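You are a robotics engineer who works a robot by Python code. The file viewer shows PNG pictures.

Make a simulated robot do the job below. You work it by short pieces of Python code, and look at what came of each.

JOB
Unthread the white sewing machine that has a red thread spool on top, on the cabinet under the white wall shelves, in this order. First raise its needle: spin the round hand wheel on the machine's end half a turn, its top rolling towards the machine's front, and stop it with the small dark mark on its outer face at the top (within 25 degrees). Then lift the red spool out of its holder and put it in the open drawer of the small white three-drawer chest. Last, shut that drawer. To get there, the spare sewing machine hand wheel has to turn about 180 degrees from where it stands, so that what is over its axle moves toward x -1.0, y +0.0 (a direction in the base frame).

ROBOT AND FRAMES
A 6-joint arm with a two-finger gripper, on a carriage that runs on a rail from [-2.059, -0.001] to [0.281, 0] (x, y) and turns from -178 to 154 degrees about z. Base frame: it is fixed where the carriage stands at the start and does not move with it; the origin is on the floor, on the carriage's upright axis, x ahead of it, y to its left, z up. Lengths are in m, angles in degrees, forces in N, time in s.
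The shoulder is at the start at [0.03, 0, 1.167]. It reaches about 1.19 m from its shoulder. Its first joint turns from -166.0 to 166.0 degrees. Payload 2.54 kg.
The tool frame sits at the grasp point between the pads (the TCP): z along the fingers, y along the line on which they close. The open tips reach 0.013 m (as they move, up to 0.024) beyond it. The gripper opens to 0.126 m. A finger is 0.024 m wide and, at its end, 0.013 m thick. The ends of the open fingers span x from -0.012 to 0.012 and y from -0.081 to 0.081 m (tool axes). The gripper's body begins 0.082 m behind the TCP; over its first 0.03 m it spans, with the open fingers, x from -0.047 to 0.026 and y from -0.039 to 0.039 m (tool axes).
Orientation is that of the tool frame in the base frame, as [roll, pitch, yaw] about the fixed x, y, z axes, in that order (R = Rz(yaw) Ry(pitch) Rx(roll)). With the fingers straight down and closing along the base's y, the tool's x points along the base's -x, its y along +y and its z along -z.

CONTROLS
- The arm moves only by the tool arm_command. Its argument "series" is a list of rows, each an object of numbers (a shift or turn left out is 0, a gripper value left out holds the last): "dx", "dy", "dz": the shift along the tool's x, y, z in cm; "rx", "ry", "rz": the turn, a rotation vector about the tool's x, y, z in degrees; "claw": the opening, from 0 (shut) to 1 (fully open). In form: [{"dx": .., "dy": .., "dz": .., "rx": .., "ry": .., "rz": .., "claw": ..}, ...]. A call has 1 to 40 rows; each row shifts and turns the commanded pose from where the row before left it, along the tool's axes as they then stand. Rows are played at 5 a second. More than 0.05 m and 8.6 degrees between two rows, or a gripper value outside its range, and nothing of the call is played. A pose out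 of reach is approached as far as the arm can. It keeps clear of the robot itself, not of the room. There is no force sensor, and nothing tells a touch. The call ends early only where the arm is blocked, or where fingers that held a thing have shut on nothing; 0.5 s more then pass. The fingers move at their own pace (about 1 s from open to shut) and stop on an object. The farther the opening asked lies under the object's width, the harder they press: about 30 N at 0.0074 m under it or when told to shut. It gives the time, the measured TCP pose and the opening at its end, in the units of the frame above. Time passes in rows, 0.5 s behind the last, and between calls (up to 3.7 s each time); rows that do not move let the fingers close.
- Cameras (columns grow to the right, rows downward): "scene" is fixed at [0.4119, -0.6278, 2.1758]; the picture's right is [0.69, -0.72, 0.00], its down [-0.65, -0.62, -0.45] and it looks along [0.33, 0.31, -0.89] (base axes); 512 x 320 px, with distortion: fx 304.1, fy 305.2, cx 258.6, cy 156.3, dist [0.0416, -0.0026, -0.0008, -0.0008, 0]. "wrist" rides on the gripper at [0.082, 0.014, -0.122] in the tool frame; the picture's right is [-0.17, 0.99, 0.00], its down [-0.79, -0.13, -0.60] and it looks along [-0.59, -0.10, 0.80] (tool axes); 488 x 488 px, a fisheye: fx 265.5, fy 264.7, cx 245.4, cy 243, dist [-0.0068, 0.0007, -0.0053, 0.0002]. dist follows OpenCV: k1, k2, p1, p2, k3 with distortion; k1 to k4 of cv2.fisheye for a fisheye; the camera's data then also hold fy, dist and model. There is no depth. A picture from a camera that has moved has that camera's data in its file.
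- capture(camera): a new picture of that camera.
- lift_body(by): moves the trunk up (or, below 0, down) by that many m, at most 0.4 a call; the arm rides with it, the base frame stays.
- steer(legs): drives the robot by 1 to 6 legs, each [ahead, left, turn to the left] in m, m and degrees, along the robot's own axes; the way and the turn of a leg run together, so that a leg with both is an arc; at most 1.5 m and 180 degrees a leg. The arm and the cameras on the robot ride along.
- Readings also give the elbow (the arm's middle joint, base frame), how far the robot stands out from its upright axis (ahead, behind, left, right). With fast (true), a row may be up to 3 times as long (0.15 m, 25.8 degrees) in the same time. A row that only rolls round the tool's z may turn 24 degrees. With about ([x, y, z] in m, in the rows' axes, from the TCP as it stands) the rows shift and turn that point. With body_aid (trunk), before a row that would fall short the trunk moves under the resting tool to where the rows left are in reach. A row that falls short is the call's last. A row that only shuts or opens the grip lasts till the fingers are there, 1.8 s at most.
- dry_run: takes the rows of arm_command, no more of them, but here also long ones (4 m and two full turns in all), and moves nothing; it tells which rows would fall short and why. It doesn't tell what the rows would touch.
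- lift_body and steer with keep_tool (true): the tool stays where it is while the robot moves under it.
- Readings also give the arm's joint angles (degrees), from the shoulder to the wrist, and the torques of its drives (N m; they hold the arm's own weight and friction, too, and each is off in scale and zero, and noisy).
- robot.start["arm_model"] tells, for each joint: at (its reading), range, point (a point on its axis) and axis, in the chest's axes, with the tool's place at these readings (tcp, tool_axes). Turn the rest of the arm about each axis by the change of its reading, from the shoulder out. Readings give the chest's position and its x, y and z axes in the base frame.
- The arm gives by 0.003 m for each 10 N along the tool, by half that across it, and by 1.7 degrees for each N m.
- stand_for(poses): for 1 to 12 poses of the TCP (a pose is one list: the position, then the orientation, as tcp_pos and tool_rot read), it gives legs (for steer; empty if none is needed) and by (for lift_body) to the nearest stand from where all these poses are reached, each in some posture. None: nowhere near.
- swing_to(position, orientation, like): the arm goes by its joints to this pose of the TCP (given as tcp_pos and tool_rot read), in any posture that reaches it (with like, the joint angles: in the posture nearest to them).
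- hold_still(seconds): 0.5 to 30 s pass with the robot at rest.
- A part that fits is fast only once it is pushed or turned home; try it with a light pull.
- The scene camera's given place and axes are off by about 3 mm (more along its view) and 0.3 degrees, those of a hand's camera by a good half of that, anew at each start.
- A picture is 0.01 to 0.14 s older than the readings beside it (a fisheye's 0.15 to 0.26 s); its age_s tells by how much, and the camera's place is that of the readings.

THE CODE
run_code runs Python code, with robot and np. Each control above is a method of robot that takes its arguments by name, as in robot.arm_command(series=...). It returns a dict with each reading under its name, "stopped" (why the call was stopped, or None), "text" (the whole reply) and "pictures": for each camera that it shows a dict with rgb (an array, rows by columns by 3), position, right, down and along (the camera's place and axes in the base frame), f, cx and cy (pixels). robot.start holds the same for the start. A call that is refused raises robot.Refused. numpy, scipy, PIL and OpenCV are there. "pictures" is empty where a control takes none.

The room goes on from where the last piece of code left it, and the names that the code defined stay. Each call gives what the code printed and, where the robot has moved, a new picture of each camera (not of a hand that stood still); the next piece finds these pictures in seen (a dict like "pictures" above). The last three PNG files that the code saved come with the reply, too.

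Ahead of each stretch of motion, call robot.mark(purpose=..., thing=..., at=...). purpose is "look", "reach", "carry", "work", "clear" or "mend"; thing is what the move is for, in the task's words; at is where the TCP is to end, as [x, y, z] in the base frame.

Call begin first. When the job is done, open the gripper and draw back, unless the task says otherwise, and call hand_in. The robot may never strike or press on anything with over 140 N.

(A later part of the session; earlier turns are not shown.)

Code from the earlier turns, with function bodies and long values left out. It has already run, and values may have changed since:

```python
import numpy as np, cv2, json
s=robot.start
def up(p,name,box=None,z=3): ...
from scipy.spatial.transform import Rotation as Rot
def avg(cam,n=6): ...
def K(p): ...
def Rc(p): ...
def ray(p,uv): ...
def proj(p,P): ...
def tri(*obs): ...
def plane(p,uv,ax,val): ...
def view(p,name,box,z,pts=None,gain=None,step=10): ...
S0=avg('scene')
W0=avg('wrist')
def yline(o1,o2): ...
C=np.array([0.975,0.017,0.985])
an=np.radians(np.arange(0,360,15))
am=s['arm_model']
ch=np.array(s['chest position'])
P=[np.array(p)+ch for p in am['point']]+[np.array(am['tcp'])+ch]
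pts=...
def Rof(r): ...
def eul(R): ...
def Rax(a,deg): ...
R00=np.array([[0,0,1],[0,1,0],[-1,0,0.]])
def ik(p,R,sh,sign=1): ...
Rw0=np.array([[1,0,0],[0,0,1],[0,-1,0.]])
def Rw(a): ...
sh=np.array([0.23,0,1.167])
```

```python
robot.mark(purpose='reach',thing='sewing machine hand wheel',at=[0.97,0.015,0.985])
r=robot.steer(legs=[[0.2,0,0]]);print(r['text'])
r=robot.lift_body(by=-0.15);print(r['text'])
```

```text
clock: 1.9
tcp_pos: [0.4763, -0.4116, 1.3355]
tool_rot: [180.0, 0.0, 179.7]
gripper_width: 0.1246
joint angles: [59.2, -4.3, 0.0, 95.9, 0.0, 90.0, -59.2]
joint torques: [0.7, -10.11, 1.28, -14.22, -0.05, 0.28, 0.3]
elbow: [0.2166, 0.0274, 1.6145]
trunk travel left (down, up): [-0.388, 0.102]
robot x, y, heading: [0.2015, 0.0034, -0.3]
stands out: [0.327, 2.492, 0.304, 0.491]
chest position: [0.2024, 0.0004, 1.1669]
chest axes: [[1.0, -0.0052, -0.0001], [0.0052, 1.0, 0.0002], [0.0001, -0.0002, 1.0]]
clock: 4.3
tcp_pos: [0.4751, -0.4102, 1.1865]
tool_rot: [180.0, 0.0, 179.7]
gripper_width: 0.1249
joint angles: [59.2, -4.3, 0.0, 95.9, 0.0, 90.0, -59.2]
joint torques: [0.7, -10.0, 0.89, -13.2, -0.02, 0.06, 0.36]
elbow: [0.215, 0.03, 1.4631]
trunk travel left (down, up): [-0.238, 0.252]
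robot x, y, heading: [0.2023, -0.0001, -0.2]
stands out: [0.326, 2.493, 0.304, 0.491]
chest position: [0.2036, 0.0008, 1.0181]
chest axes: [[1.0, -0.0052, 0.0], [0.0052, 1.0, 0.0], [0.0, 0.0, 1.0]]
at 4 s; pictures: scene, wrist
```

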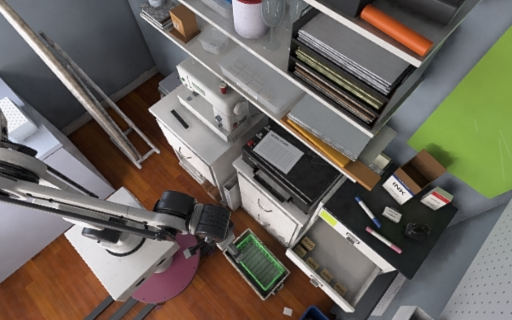

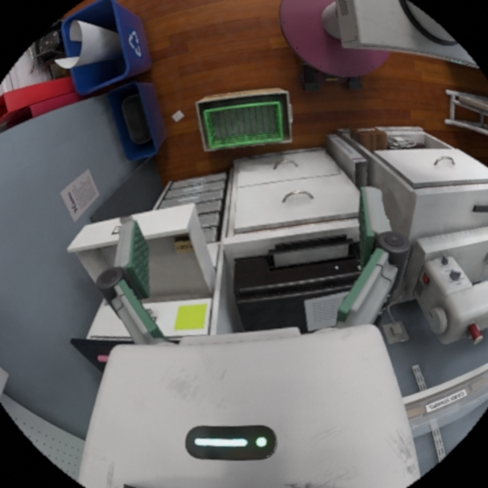

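```python
W1=avg('wrist');S1=avg('scene')
view(W1,'a.png',(370,240,488,470),6)
view(W1,'b.png',(410,280,488,355),14)
view(W1,'c.png',(55,190,235,380),6.5)
```

```text
at 4 s; pictures: a.png, b.png, c.png
```

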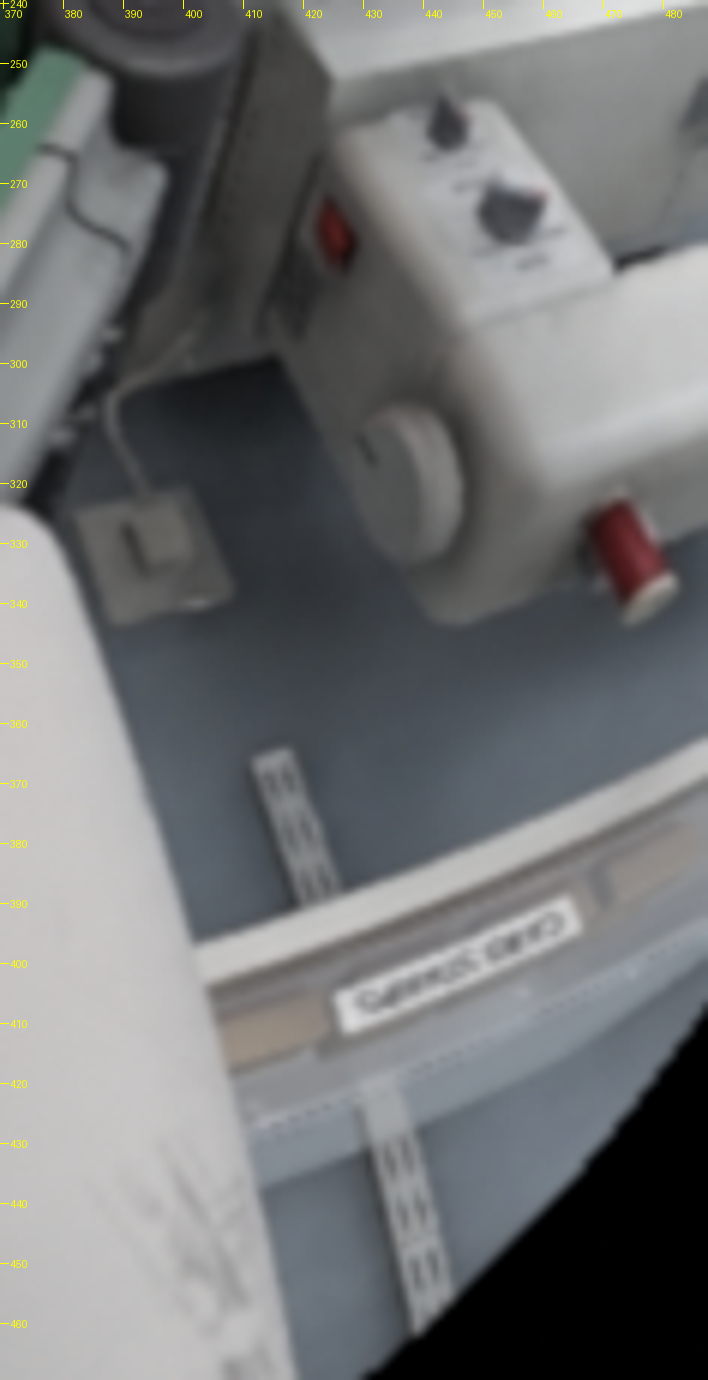

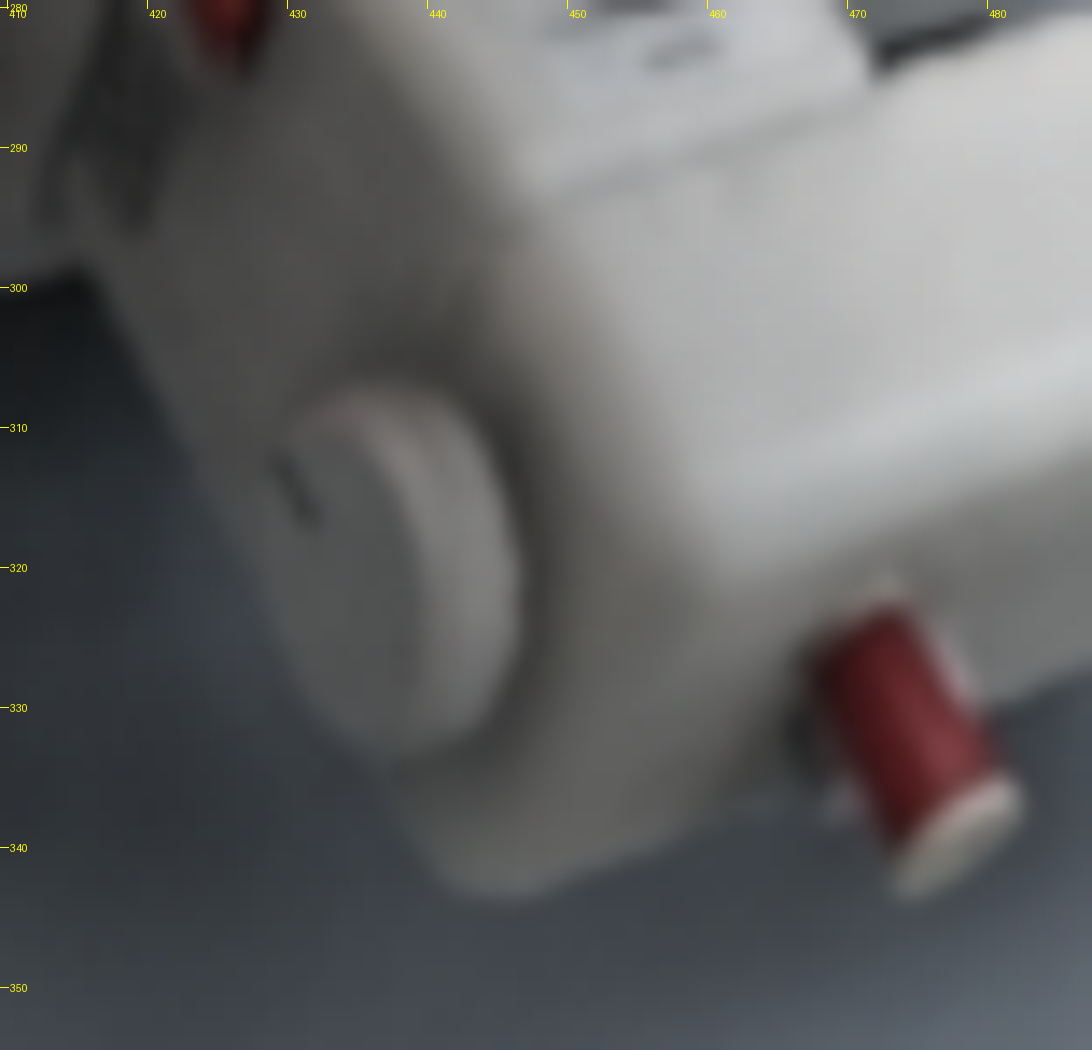

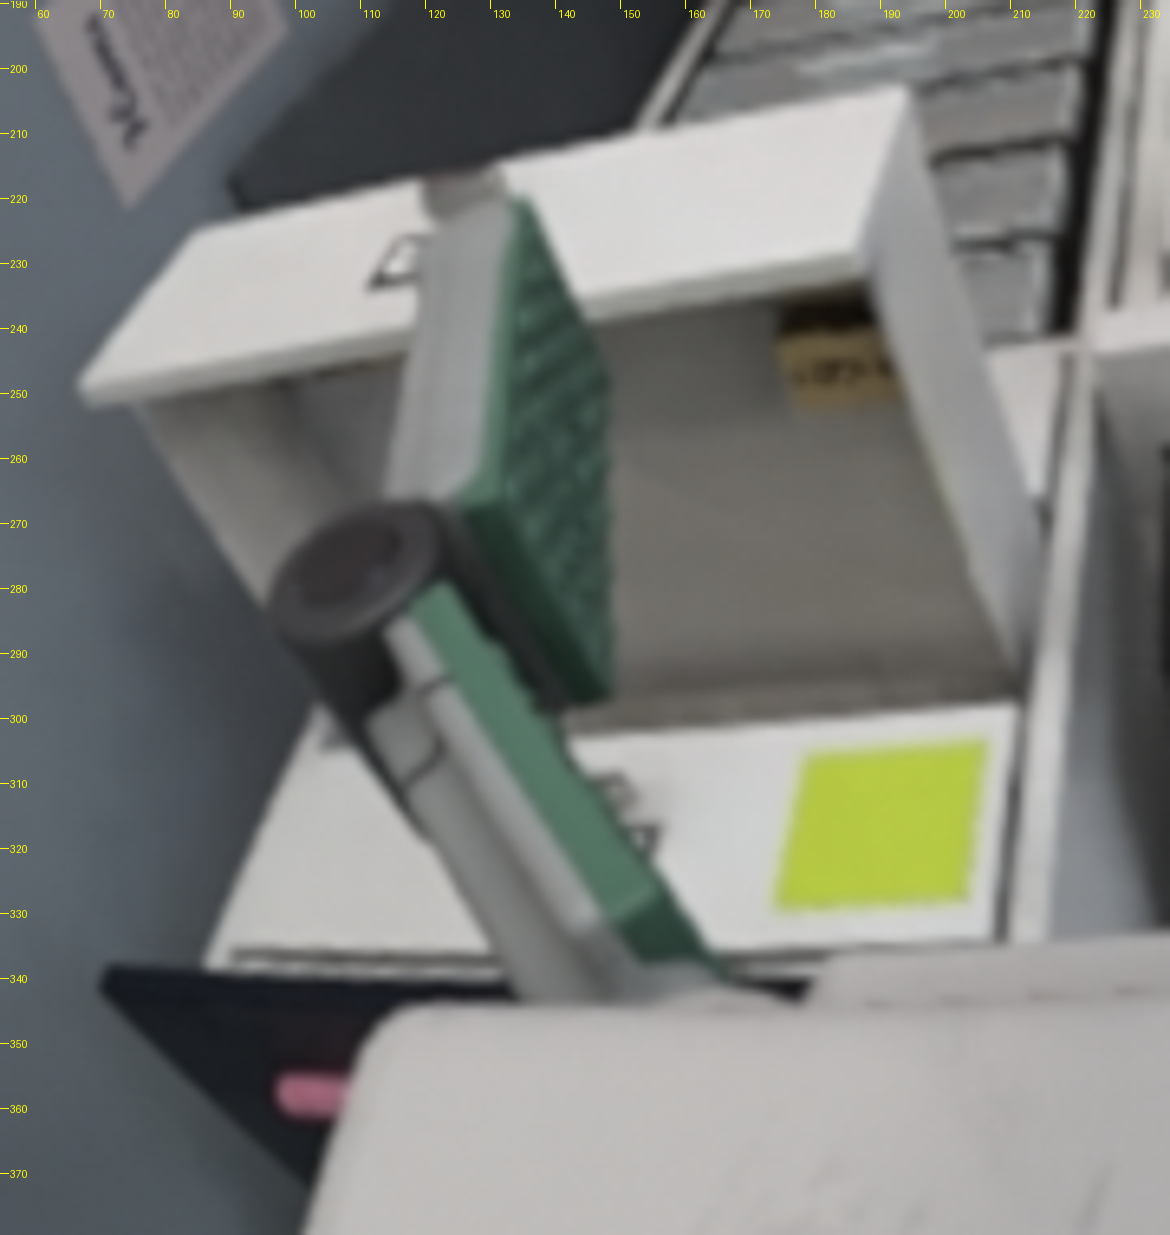

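```python
print('spool top',tri((S0,(222.5,84.5)),(W1,(477.8,339.7))))
print('wheel face',tri((S0,(241.0,107.8)),(W1,(434,321.5))))
print('mark',tri((S0,(241.7,111.3)),(W1,(430.7,314.7))))
print('shelf1',yline((S0,(245,96.5)),(W1,(440,390))))
print('drawer corners',tri((S0,(286,249.5)),(W1,(186,227))),tri((S0,(352.5,311.5)),(W1,(66.5,248))))
print('drawer bottom',plane(W1,(194,203),0,0.65),plane(W1,(85,225),0,0.65))
print('top dr',tri((S0,(322.5,207)),(W1,(207.5,334))),tri((S0,(318,214.5)),(W1,(210.5,298))))
print('stamp',tri((S0,(315,244)),(W1,(176,252))))
print('paper',tri((S0,(286.2,173.5)),(W1,(305,300.5))))
print('standard',plane(W1,(415,365),0,1.2),plane(W1,(415,365),0,1.25))
def fk(q,sh):
    h=-q[0];a=np.radians(q)
    rr=0.4472*np.sin(a[1])+0.4128*np.sin(a[3])+0.1;z=0.4472*np.cos(a[1])+0.4128*np.cos(a[3])
    R=Rax([0,0,1],h)@Rot.from_euler('XYX',q[4:],degrees=True).as_matrix()@R00
    return sh+Rax([0,0,1],h)@[rr,0,z]+R[:,2]*0.2357,R
def rows_of(p0,R0,poses):
    rows=[];p=np.array(p0,float);R=R0
    for e in poses:
        d=R.T@(np.array(e[0])-p)*100; rv=np.degrees(Rot.from_matrix(R.T@e[1]).as_rotvec())
        row=dict(zip(['dx','dy','dz','rx','ry','rz'],[round(float(x),4) for x in (*d,*rv)]))
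        if len(e)>2 and e[2] is not None: row['claw']=float(e[2])
        rows.append(row);p=np.array(e[0],float);R=e[1]
    return rows
def stats(rows): return len(rows),max(np.linalg.norm([x['dx'],x['dy'],x['dz']]) for x in rows),max(np.linalg.norm([x['rx'],x['ry'],x['rz']]) for x in rows)
def bez(Ps,t):
    Ps=[np.array(p,float) for p in Ps]
    while len(Ps)>1: Ps=[(1-t)*a+t*b for a,b in zip(Ps,Ps[1:])]
    return Ps[0]
def sample(f,ds=0.04,da=8.0,t0=0,t1=1,ease=True):
    ts=np.linspace(t0,t1,400);Q=[f(t) for t in ts]
    c=np.r_[0,np.cumsum([max(np.linalg.norm(b[0]-a[0])/ds,np.degrees(Rot.from_matrix(a[1].T@b[1]).magnitude())/da) for a,b in zip(Q,Q[1:])])]
    w=([0.5]+[1]*int(np.ceil(c[-1]-1))+[0.5]) if ease else [1]*int(np.ceil(c[-1]))
    u=np.cumsum(w)/np.sum(w)*c[-1]
    return [f(t) for t in np.interp(u,c,ts)]
sh=np.array([0.2325,0,1.017])
def wpose(w,q):
    h=np.degrees(np.arctan2(w[1]-sh[1],w[0]-sh[0]))
    R=Rax([0,0,1],h)@Rot.from_euler('XYX',q,degrees=True).as_matrix()@R00
    return w+R[:,2]*0.2357,R
p0=np.array(r['tcp_pos']);R0=Rof(r['tool_rot']);w0=p0-R0[:,2]*0.2357
pre=np.array([0.97,-0.045,0.985]);qa=ik(p0,R0,sh);qb=ik(pre,Rw(15),sh);w1=pre-[0,0.2357,0]
print(qa,qb)
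def f1(t):
    w=bez([w0,[0.58,-0.35,1.15],[0.66,-0.285,0.99],w1],t)
    e=1-(1-t)**1.6
    return wpose(w,[qa[4]+(qb[4]-qa[4])*e,qa[5]+(qb[5]-qa[5])*t,qa[6]+(qb[6]-qa[6])*t])
for t in np.linspace(0,1,11):
    p,R=f1(t);print(round(t,1),p.round(3),(p-R[:,2]*.2357).round(3),(p+R@[0.082,0.014,-0.122]).round(3),ik(p,R,sh))
rows=rows_of(p0,R0,sample(f1));print(stats(rows))
print(robot.dry_run(series=rows)['text'])
```

```text
spool top (array([0.9569, 0.1112, 1.0919]), [0.0025, 0.0025])
wheel face (array([0.9759, 0.0188, 0.9837]), [0.0039, 0.0039])
mark (array([0.9743, 0.0163, 0.9603]), [0.0023, 0.0023])
shelf1 (array([ 0.93 , -0.06 ,  1.185]), array([ 0.93 , -0.078,  1.185]))
drawer corners (array([ 0.6491, -0.5579,  0.8816]), [0.0019, 0.0019]) (array([ 0.6522, -0.8857,  0.8781]), [0.0035, 0.0035])
drawer bottom [ 0.65   -0.5613  0.7769] [ 0.65   -0.8864  0.7737]
top dr (array([ 0.8562, -0.5604,  0.9881]), [0.0004, 0.0004]) (array([ 0.8548, -0.562 ,  0.8838]), [0.0014, 0.0014])
stamp (array([ 0.7659, -0.6333,  0.8041]), [0.006, 0.006])
paper (array([ 0.9056, -0.3354,  0.8835]), [0.0011, 0.0011])
standard [1.2    0.0244 1.0055] [1.25   0.0505 0.9868]
[ 59.4  -4.4   0.   95.7   0.   90.  -59.1] [ 20.8  57.7   0.  131.1  90.  110.8 165. ]
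0.0 [ 0.475 -0.41   1.186] [ 0.475 -0.41   1.422] [ 0.393 -0.396  1.308] [ 59.4  -4.4   0.   95.7   0.   90.  -59.1]
0.1 [ 0.548 -0.353  1.115] [ 0.506 -0.392  1.344] [ 0.453 -0.334  1.227] [ 55.1  -2.2   0.  106.9  14.   92.1 -36.7]
0.2 [ 0.609 -0.293  1.063] [ 0.537 -0.374  1.273] [ 0.513 -0.276  1.174] [ 50.8   2.1   0.  117.6  27.   94.2 -14.3]
0.3 [ 0.66  -0.236  1.027] [ 0.57  -0.356  1.209] [ 0.569 -0.231  1.144] [ 46.6   8.1   0.  127.5  39.1  96.2   8.1]
0.4 [ 0.701 -0.184  1.003] [ 0.605 -0.34   1.152] [ 0.623 -0.202  1.127] [ 42.3  15.2   0.  135.9  50.3  98.3  30.5]
0.5 [ 0.737 -0.14   0.989] [ 0.646 -0.324  1.103] [ 0.679 -0.188  1.116] [ 38.1  22.7   0.  142.2  60.3 100.4  53. ]
0.6 [ 0.77  -0.104  0.981] [ 0.692 -0.311  1.063] [ 0.74  -0.184  1.101] [ 34.1  30.    0.  145.9  69.2 102.5  75.4]
0.7 [ 0.807 -0.077  0.978] [ 0.746 -0.299  1.03 ] [ 0.808 -0.184  1.081] [ 30.2  36.8   0.  146.7  76.9 104.6  97.8]
0.8 [ 0.85  -0.059  0.979] [ 0.81  -0.29   1.006] [ 0.885 -0.181  1.055] [ 26.7  43.3   0.  144.6  83.1 106.6 120.2]
0.9 [ 0.903 -0.049  0.982] [ 0.884 -0.284  0.991] [ 0.967 -0.175  1.025] [ 23.5  49.9   0.  139.5  87.7 108.7 142.6]
1.0 [ 0.97  -0.045  0.985] [ 0.97  -0.281  0.985] [ 1.053 -0.167  0.993] [ 20.8  57.7   0.  131.1  90.  110.8 165. ]
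(29, np.float64(3.9179783945295052), np.float64(7.835192215893622))
every row is in reach
at 4 s; pictures: scene, wrist
```

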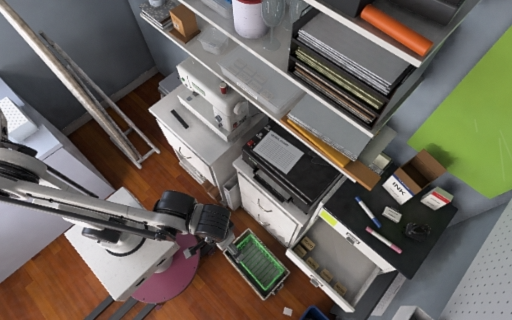

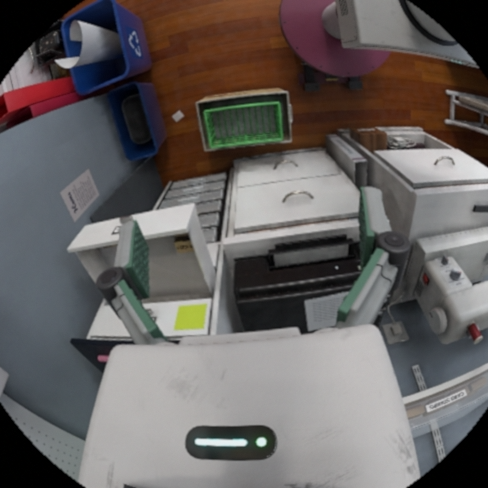

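```python
cur=[p0,R0]
def go(poses,dry=False,**kw):
    global r
    rows=rows_of(cur[0],cur[1],poses);print(stats(rows))
    if dry: print(robot.dry_run(series=rows)['text']);return
    r=robot.arm_command(series=rows,**kw);print(r['text'],'\nstopped',r['stopped'])
    cur[0]=np.array(poses[-1][0],float);cur[1]=poses[-1][1]
    print('err',(np.array(r['tcp_pos'])-cur[0]).round(4),np.degrees(Rot.from_matrix(Rof(r['tool_rot'])@cur[1].T).as_rotvec()).round(2))
    return r
Q=sample(f1,t1=0.74);Q=[(p,R,max(0.76,1-0.04*(i+1))) for i,(p,R) in enumerate(Q)]
robot.mark(purpose='reach',thing='sewing machine hand wheel',at=[0.974,0.02,0.985])
go(Q)
W2=avg('wrist');view(W2,'a.png',(0,0,488,488),2.8,step=50)
```

```text
(22, np.float64(3.8630241016592173), np.float64(7.7250568179140275))
clock: 9.2
tcp_pos: [0.8235, -0.0706, 0.9781]
tool_rot: [-117.4, -68.0, 12.6]
gripper_width: 0.0944
joint angles: [28.6, 39.7, 0.0, 146.4, 79.7, 105.5, 106.9]
joint torques: [0.99, -20.69, -0.27, -8.74, 2.0, 0.08, 0.35]
elbow: [0.4839, -0.14, 1.3616]
joints allow a turn about the tool's z of: [60.0, -270.0]
trunk travel left (down, up): [-0.238, 0.252]
robot x, y, heading: [0.2023, -0.0001, -0.2]
stands out: [0.685, 2.493, 0.304, 0.344]
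chest position: [0.2035, 0.0008, 1.018]
chest axes: [[1.0, -0.0053, 0.0001], [0.0053, 1.0, 0.0], [-0.0001, 0.0, 1.0]] 
stopped None
err [ 0.0004 -0.0014 -0.0004] [0.16 0.17 0.02]
at 9 s; pictures: scene, wrist, a.png
```

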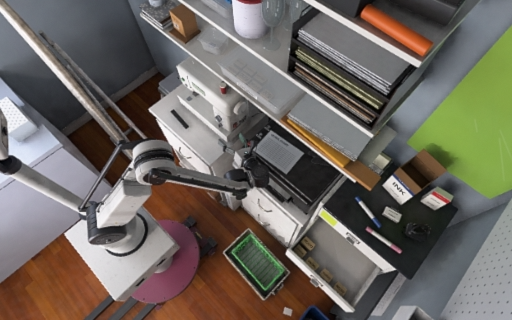

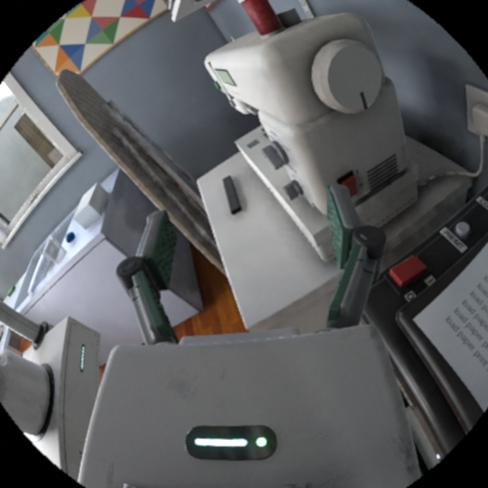

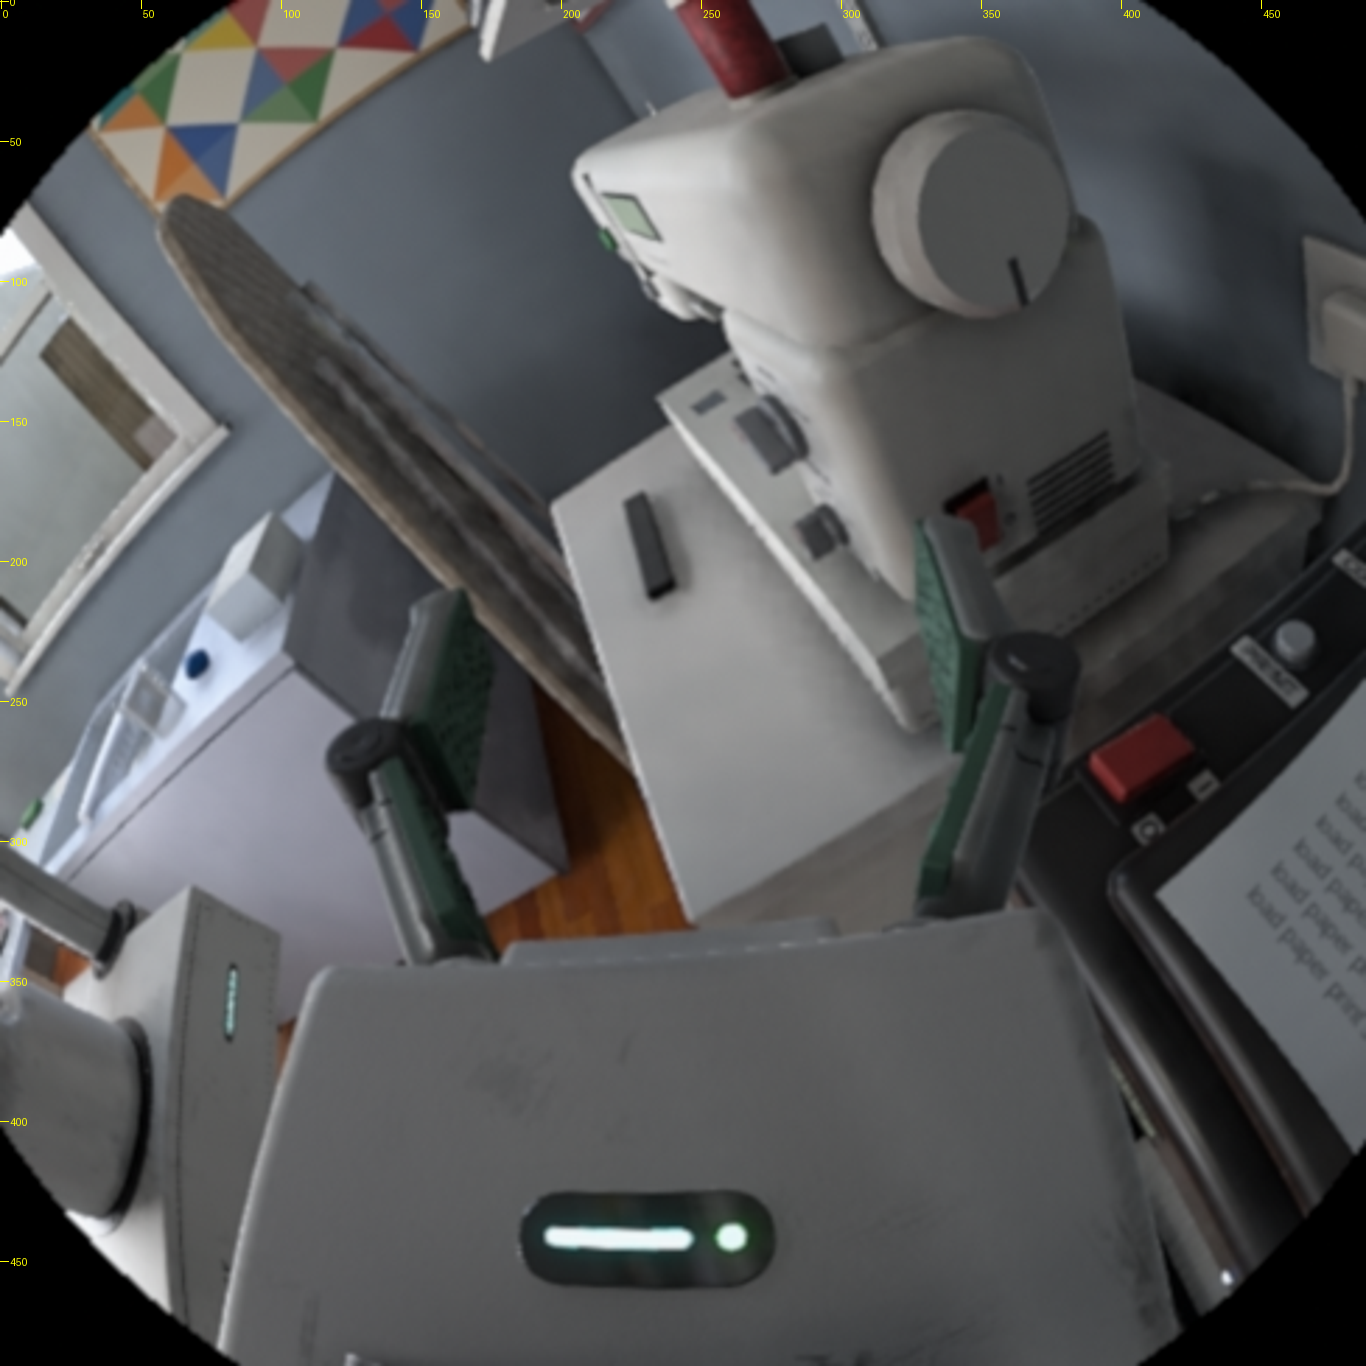

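```python
view(W2,'a.png',(300,25,400,125),11,gain=(20,160))
view(W2,'b.png',(225,0,325,50),12)
print('mark',tri((S0,(241.7,111.3)),(W1,(430.7,314.7)),(W2,(363.3,100))))
print('face',tri((S0,(241.0,107.8)),(W1,(434,321.5)),(W2,(354.5,78))))
print('red sw',tri((S0,(249.8,142.3)),(W2,(407.5,268.5))))
print('paper',tri((S0,(253.3,150)),(W2,(412.5,318.5))))
print('knob',tri((S0,(260,133.7)),(W2,(462.5,227))))
S2=avg('scene');view(S2,'c.png',(170,100,330,220),8)
```

```text
mark (array([0.9732, 0.0152, 0.9627]), [0.0022, 0.0028, 0.0015])
face (array([0.9742, 0.0177, 0.9859]), [0.0036, 0.0044, 0.0011])
red sw (array([ 0.9222, -0.0822,  0.8471]), [0.0004, 0.0004])
paper (array([ 0.8923, -0.1319,  0.8697]), [0.0026, 0.0026])
knob (array([ 0.9824, -0.0959,  0.8714]), [0.0008, 0.0008])
at 9 s; pictures: a.png, b.png, c.png
```

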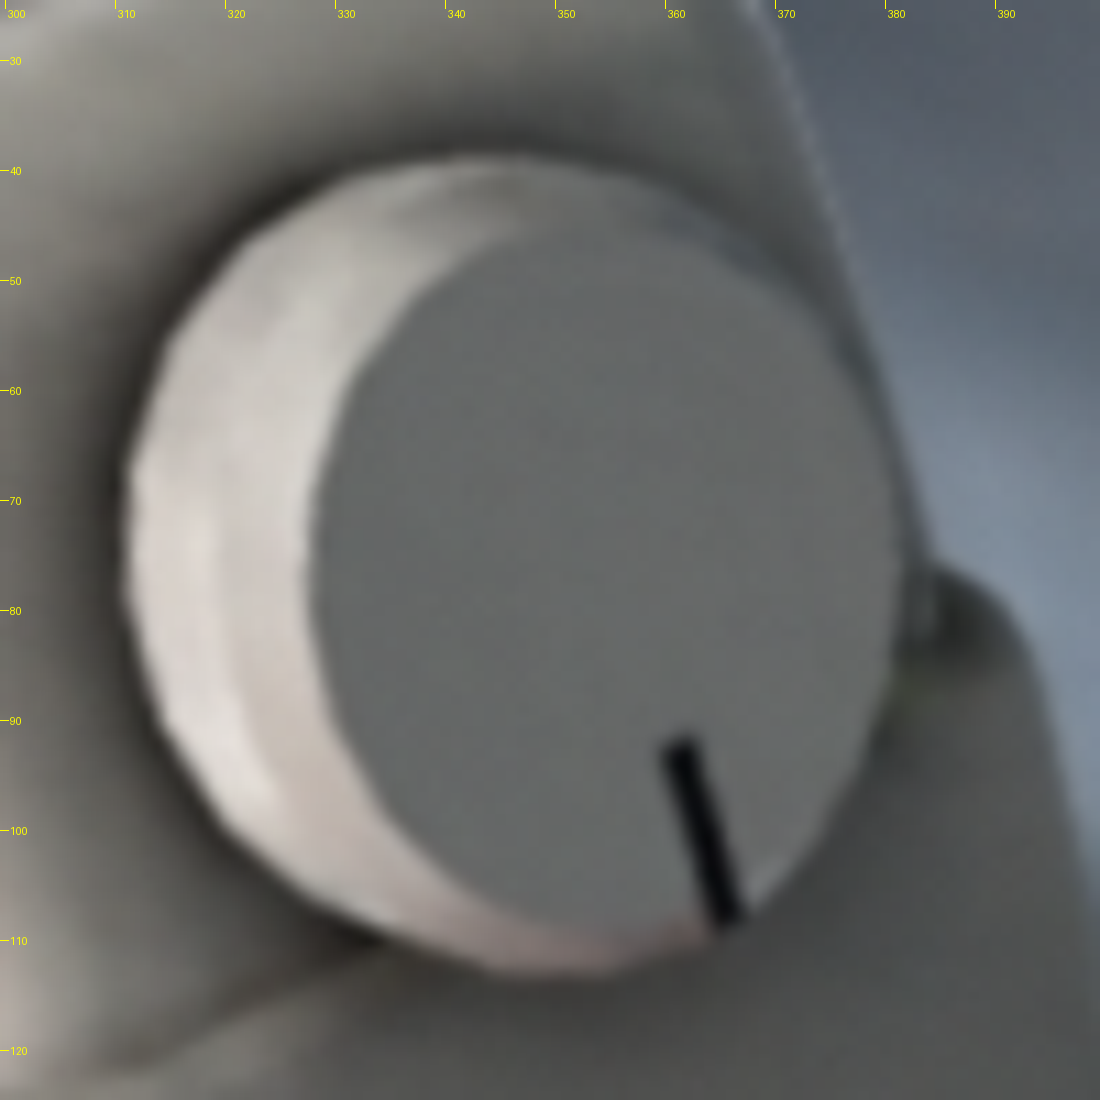

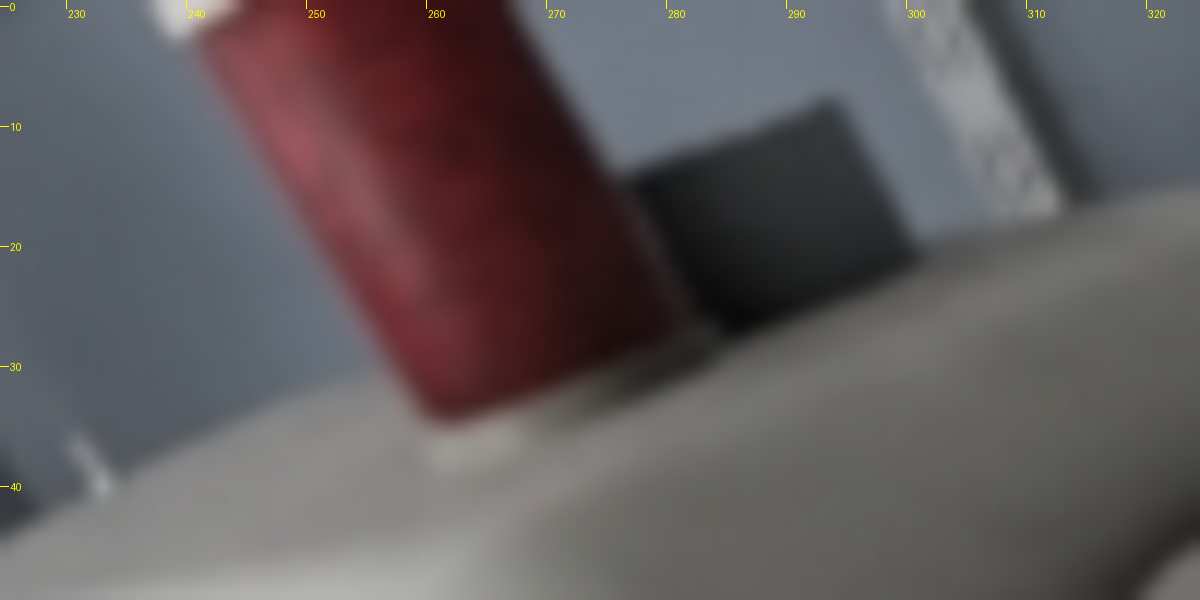

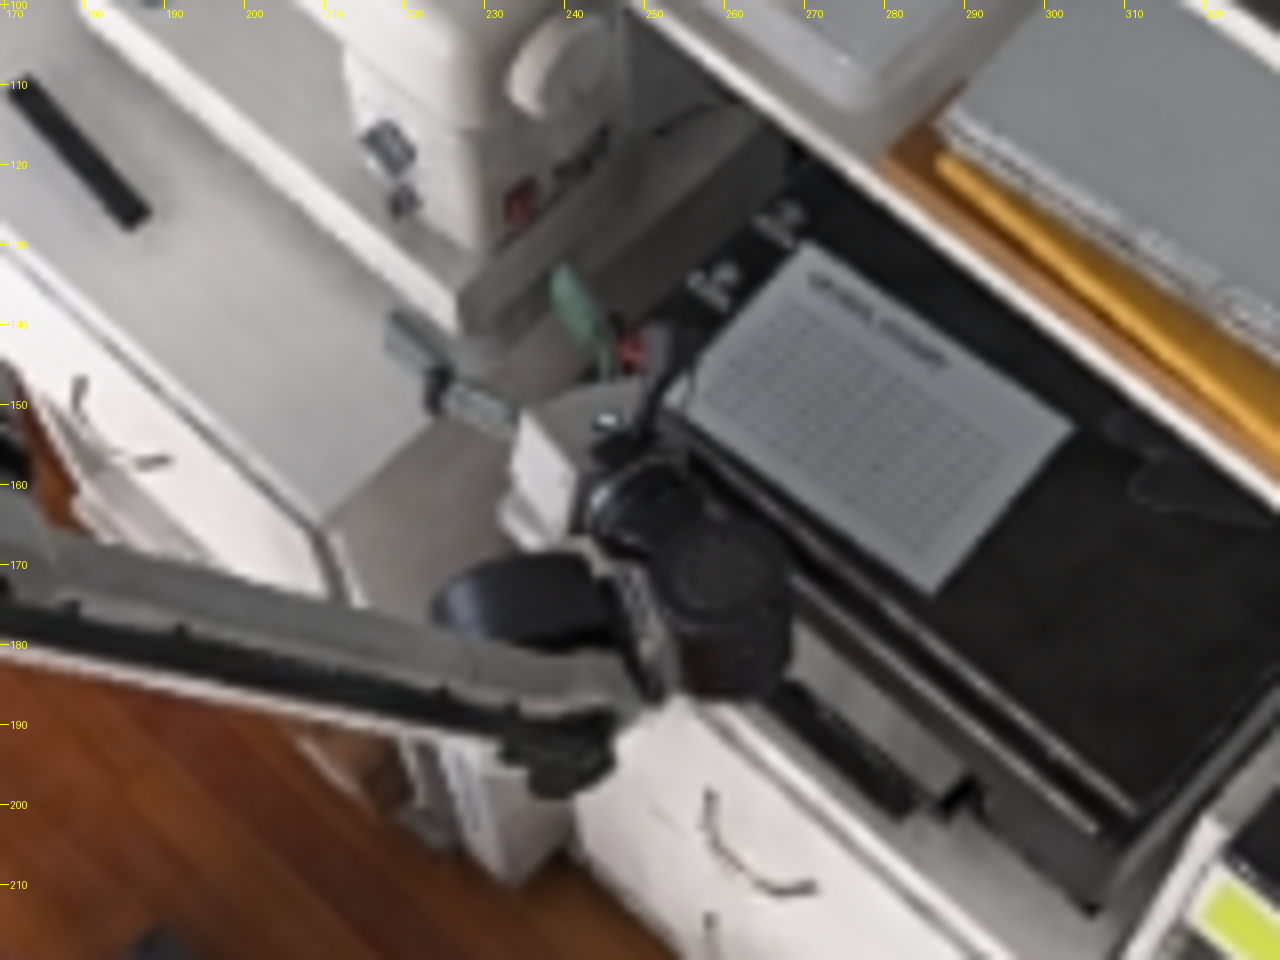

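```python
def f1b(t):
    p,R=f1(t);u=(t-0.74)/0.26
    return p+np.array([0.004*u,0.012*u*u,0.001*u]),R
Q=sample(f1b,t0=0.74,ds=0.03)
go(Q)
W3=avg('wrist');view(W3,'a.png',(150,110,350,310),6)
```

```text
(9, np.float64(2.2965323315816826), np.float64(7.144385835745435))
clock: 11.5
tcp_pos: [0.9736, -0.0329, 0.9834]
tool_rot: [-90.1, -15.0, 0.4]
gripper_width: 0.0944
joint angles: [19.6, 57.7, 0.0, 131.2, 89.8, 110.3, 165.0]
joint torques: [0.82, -25.92, 0.12, -10.67, 2.01, 0.07, 0.23]
elbow: [0.5874, -0.1293, 1.2565]
joints allow a turn about the tool's z of: [0.0, -330.0]
trunk travel left (down, up): [-0.238, 0.252]
robot x, y, heading: [0.2023, -0.0001, -0.2]
stands out: [0.88, 2.493, 0.304, 0.307]
chest position: [0.2036, 0.0008, 1.018]
chest axes: [[1.0, -0.0053, 0.0], [0.0053, 1.0, 0.0], [0.0, 0.0, 1.0]] 
stopped None
err [-0.0006  0.0001 -0.0026] [-0.1  -0.    0.41]
at 11 s; pictures: scene, wrist, a.png
```

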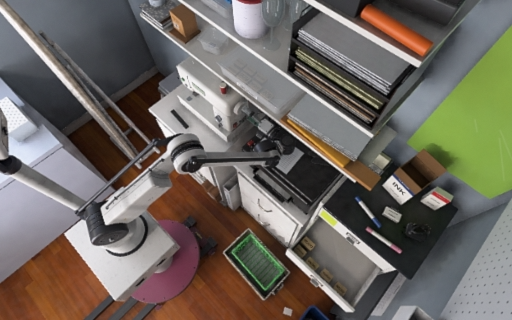

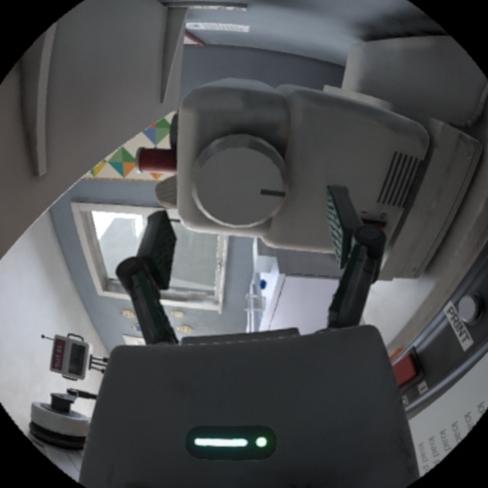

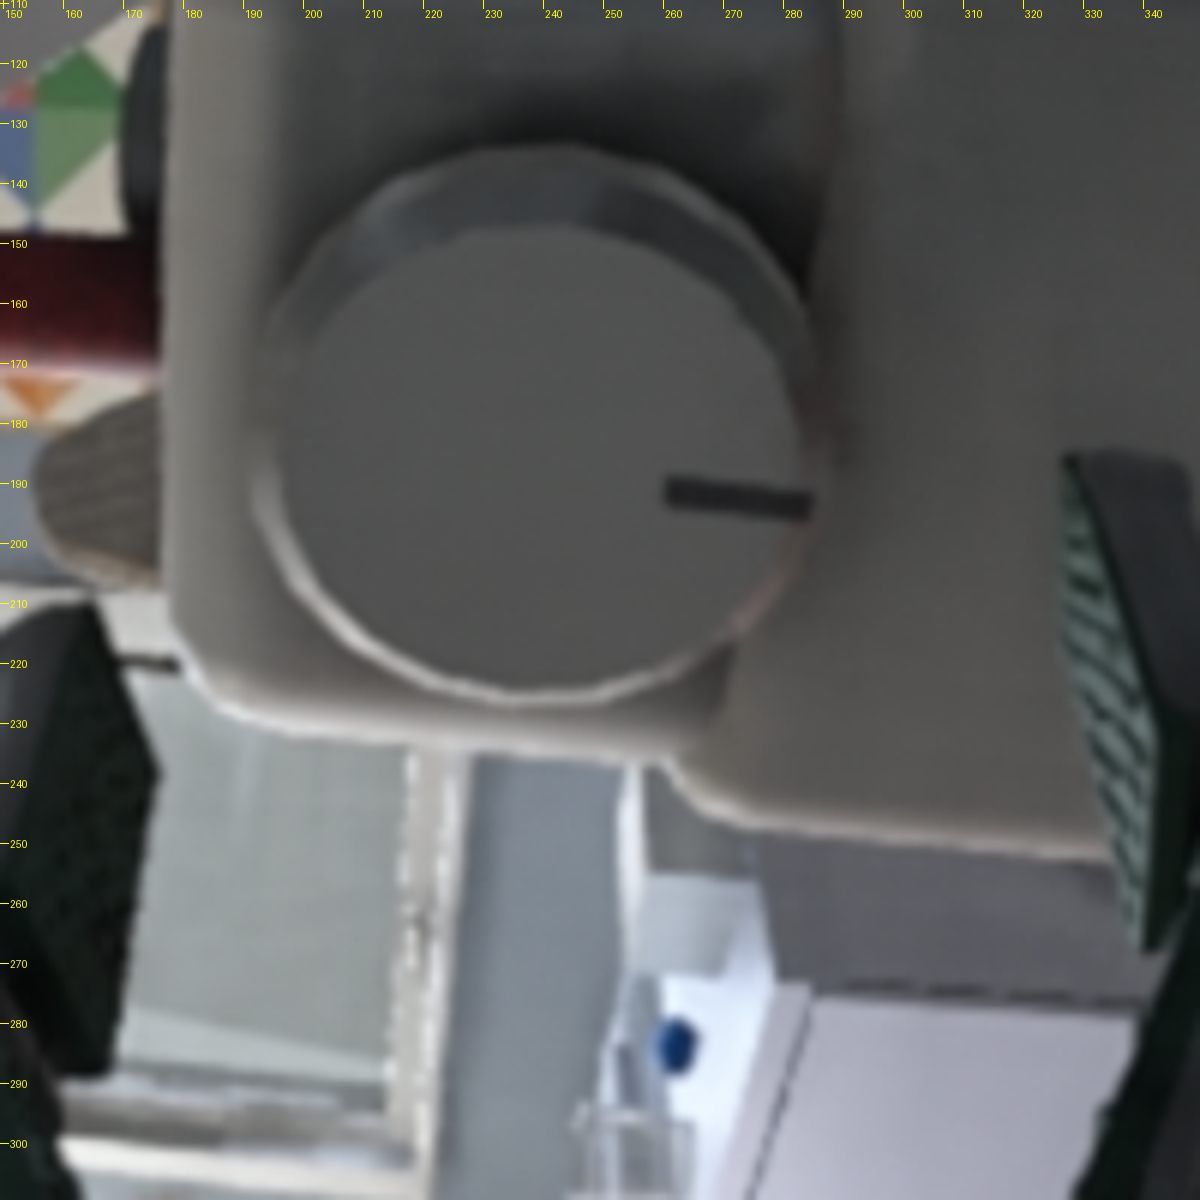

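```python
from scipy.optimize import least_squares
print('mark in',tri((W2,(361,91.5)),(W3,(260.3,191.3))),'out',tri((W2,(365.8,108.7)),(W3,(284.8,193.7))))
def cv(box,z,L): return [((x/z+box[0]-.5),(y/z+box[1]-.5)) for x,y in L]
f2=cv((300,25),11,[(510,238),(420,292),(350,385),(318,490),(308,580),(330,720),(395,840),(500,912),(620,930),(790,850),(865,760),(900,600),(870,420),(790,300),(680,240)])
f3=cv((150,110),6,[(530,225),(420,250),(330,335),(278,450),(300,550),(370,640),(470,685),(580,688),(700,640),(780,550),(800,430),(760,330),(690,265),(610,230)])
b2=cv((300,25),11,[(490,155),(350,178),(250,240),(170,345),(130,470),(125,590),(160,720),(230,830),(330,910)])
b3=cv((150,110),6,[(545,143),(430,168),(340,228),(290,295),(660,170),(750,235),(800,305)])
def circ(obs,x0,fixc=None):
    def res(x):
        o=[]
        for p,L in obs:
            for uv in L:
                a,d=ray(p,uv);X=a+d*(x[1]-a[1])/d[1];o.append(np.hypot(X[0]-x[0],X[2]-x[2])-x[3])
        if fixc is not None: o+=[10*(x[0]-fixc[0]),10*(x[2]-fixc[2])]
        return np.array(o)*1000
    q=least_squares(res,x0);print(q.x.round(4),q.fun.std().round(2));return q.x
cf=circ([(W2,f2),(W3,f3)],[0.974,0.016,0.986,0.03])
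cb=circ([(W2,b2),(W3,b3)],[0.974,0.036,0.986,0.035])
cb2=circ([(W2,b2),(W3,b3)],[0.974,0.036,0.986,0.035],cf)
view(W3,'a.png',(340,120,440,240),10,gain=(0,110))
view(W2,'b.png',(330,130,430,230),10,gain=(0,130))
view(W3,'c.png',(0,0,250,250),5,gain=(0,160))
```

```text
mark in (array([0.9756, 0.0173, 0.9726]), [0.0005, 0.0005]) out (array([0.9752, 0.0177, 0.9543]), [0.0009, 0.0009])
[0.9762 0.0176 0.9874 0.0312] 0.66
[0.9753 0.0353 0.9875 0.0367] 0.4
[0.9761 0.0374 0.9874 0.0362] 0.61
at 11 s; pictures: a.png, b.png, c.png
```

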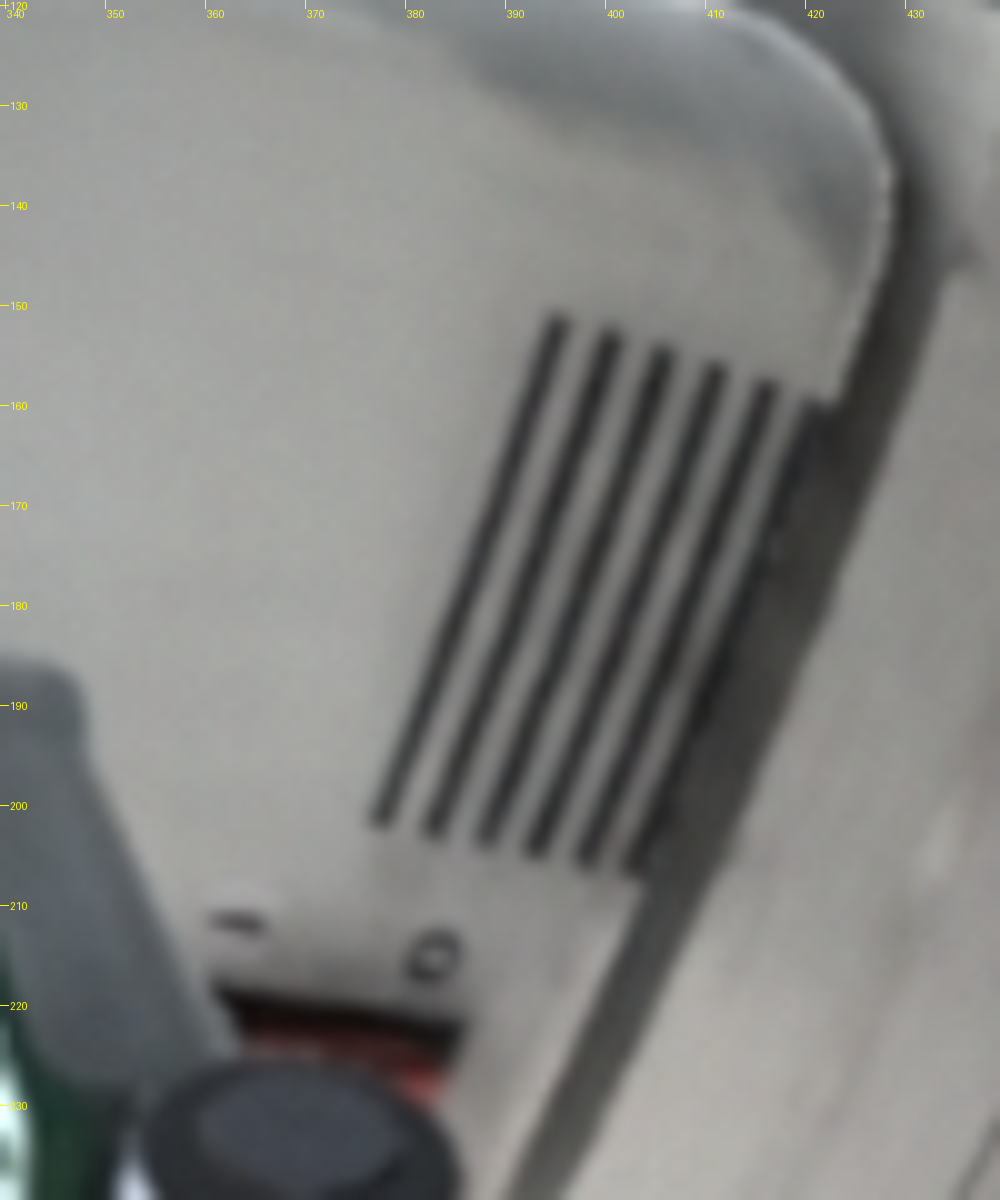

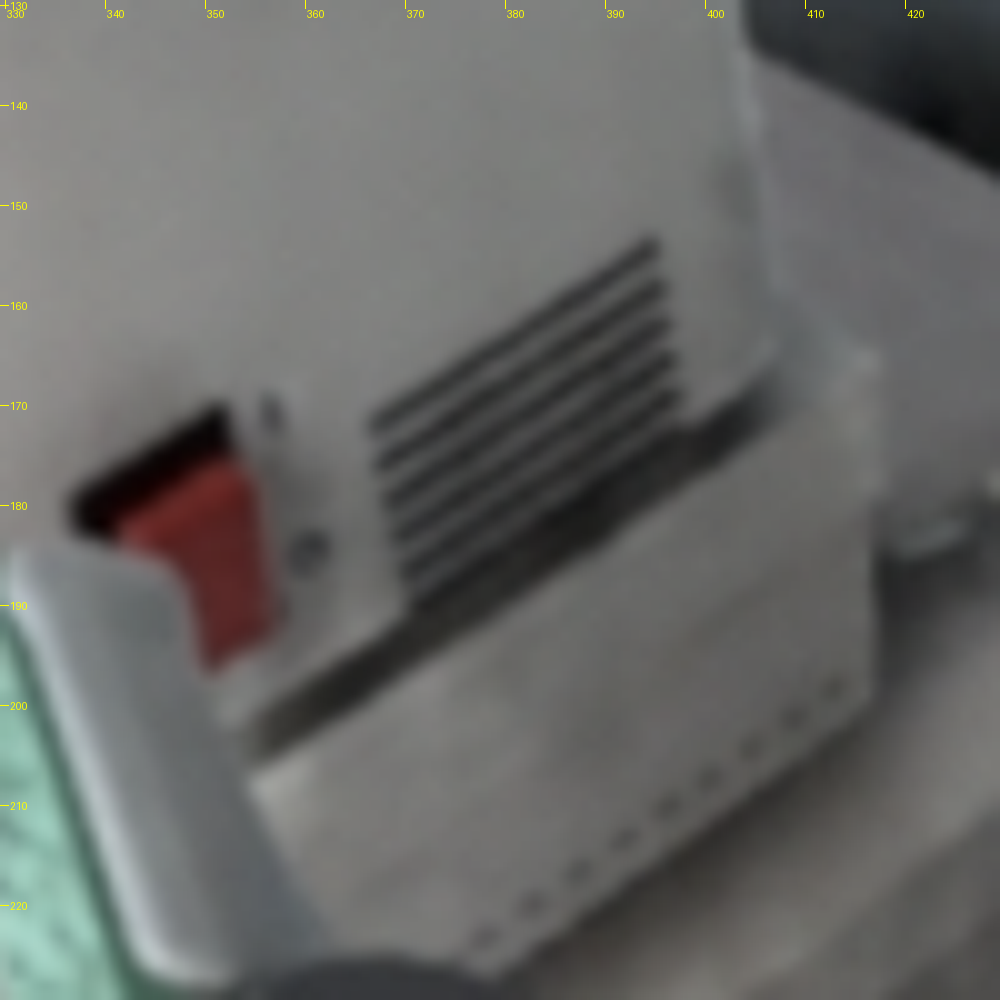

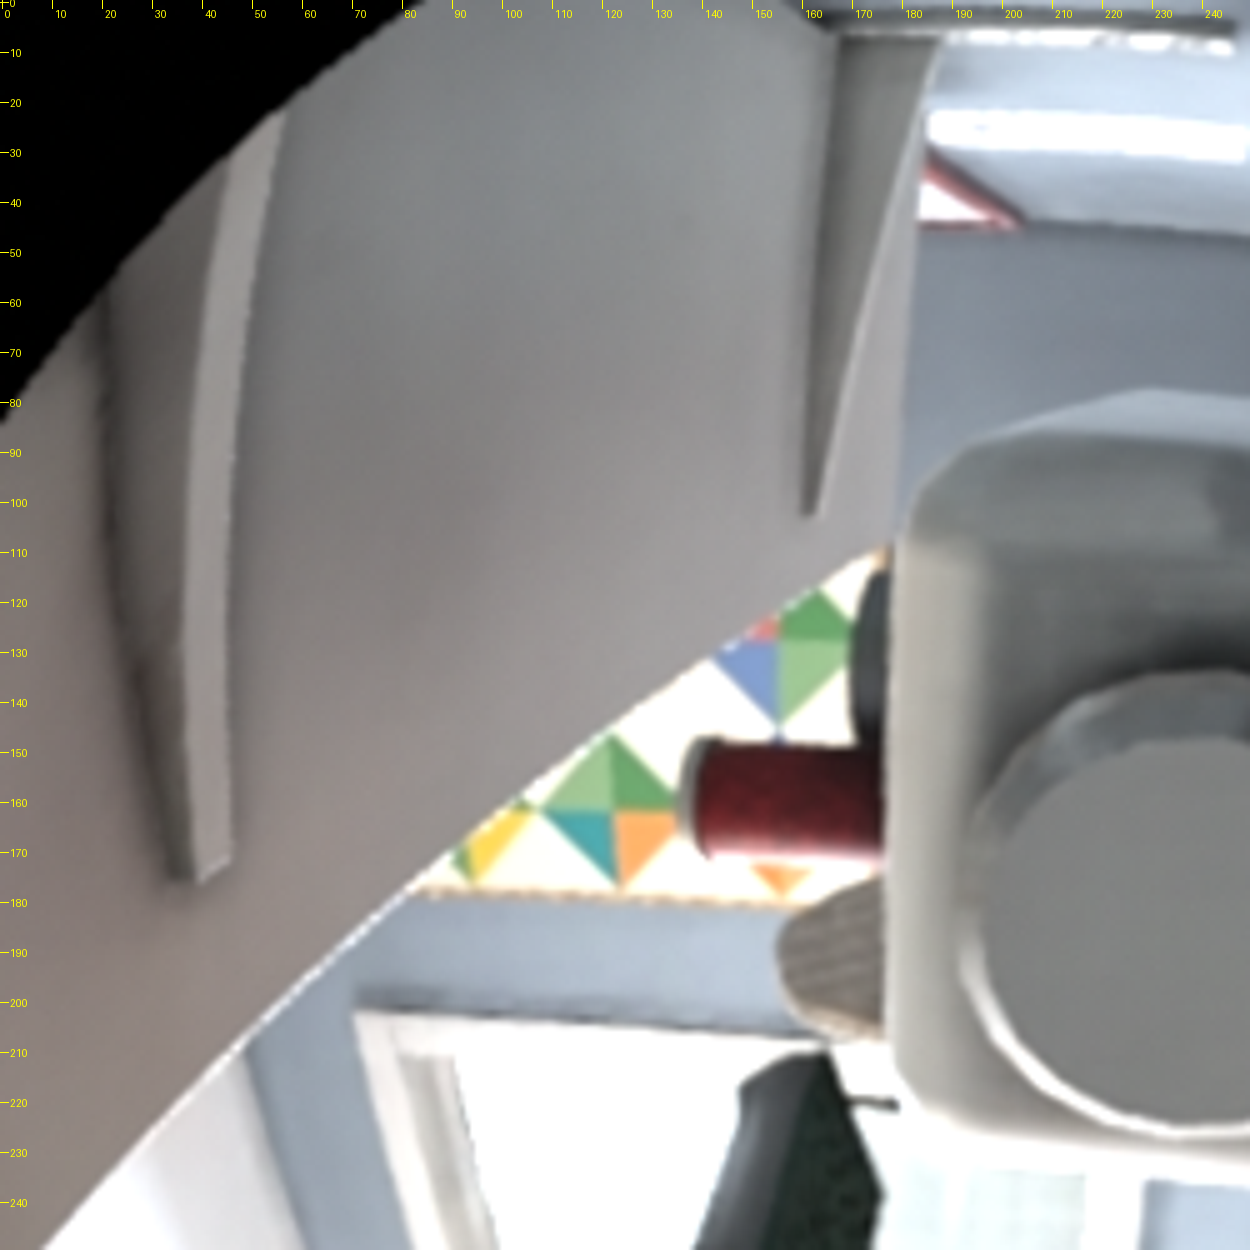

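```python
print('vent',tri((W2,(395,153.3)),(W3,(395.5,150.8))),tri((W2,(366.5,172.3)),(W3,(377.3,202.3))))
print('O',tri((W2,(360.3,184.8)),(W3,(382.8,215.2))),'I',tri((W2,(356.5,170.7)),(W3,(363.3,211.7))))
print('bracket tip',plane(W3,(42,173),2,1.16))
print('shelf edge',yline((S0,(245,97.3)),(W3,(100,163))),yline((W1,(440,385)),(W3,(100,163))))
print('spool top',tri((S0,(222.5,84.5)),(W1,(477.8,339.7)),(W3,(139,159.3))))
# finger tips in the tool frame
Rm=Rof(r['tool_rot']);pm=np.array(r['tcp_pos'])
def intool(p,uv,ax,val):
    o,d=ray(p,uv);o=Rm.T@(o-pm);d=Rm.T@d;return (o+d*(val-o[ax])/d[ax]).round(4)
for uv in [(327,185),(326,219),(339,268)]: print(intool(W3,uv,1,0.0472))
for uv in [(165,209),(176,238),(168,288)]: print(intool(W3,uv,1,-0.0472))
print(intool(W3,(327,185),0,0.012),intool(W3,(165,209),0,0.012))
print('open',intool(W3,(361.5,185.5),0,0.012),intool(W3,(135,220),0,0.012))
```

```text
vent (array([1.0185, 0.0409, 0.8629]), [0.0004, 0.0004]) (array([0.968 , 0.0403, 0.8638]), [0.0001, 0.0001])
O (array([0.9552, 0.041 , 0.8519]), [0.0003, 0.0003]) I (array([0.9558, 0.0416, 0.8737]), [0.0003, 0.0003])
bracket tip [0.9842 0.0223 1.16  ]
shelf edge (array([ 0.897, -0.096,  1.243]), array([0.897, 0.271, 1.243])) (array([ 0.943, -0.066,  1.17 ]), array([0.943, 0.148, 1.17 ]))
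spool top (array([0.9583, 0.1106, 1.0943]), [0.0039, 0.0033, 0.0049])
[0.0202 0.0472 0.0052]
[-0.0033  0.0472  0.008 ]
[-0.0154  0.0472 -0.0219]
[ 0.0154 -0.0472  0.0155]
[-0.0069 -0.0472  0.0158]
[-0.0152 -0.0472 -0.0212]
[0.012  0.0517 0.0219] [ 0.012  -0.0502  0.0224]
open [0.012  0.0723 0.0163] [ 0.012  -0.0698  0.0151]
at 11 s; pictures: none, as the robot has not moved
```

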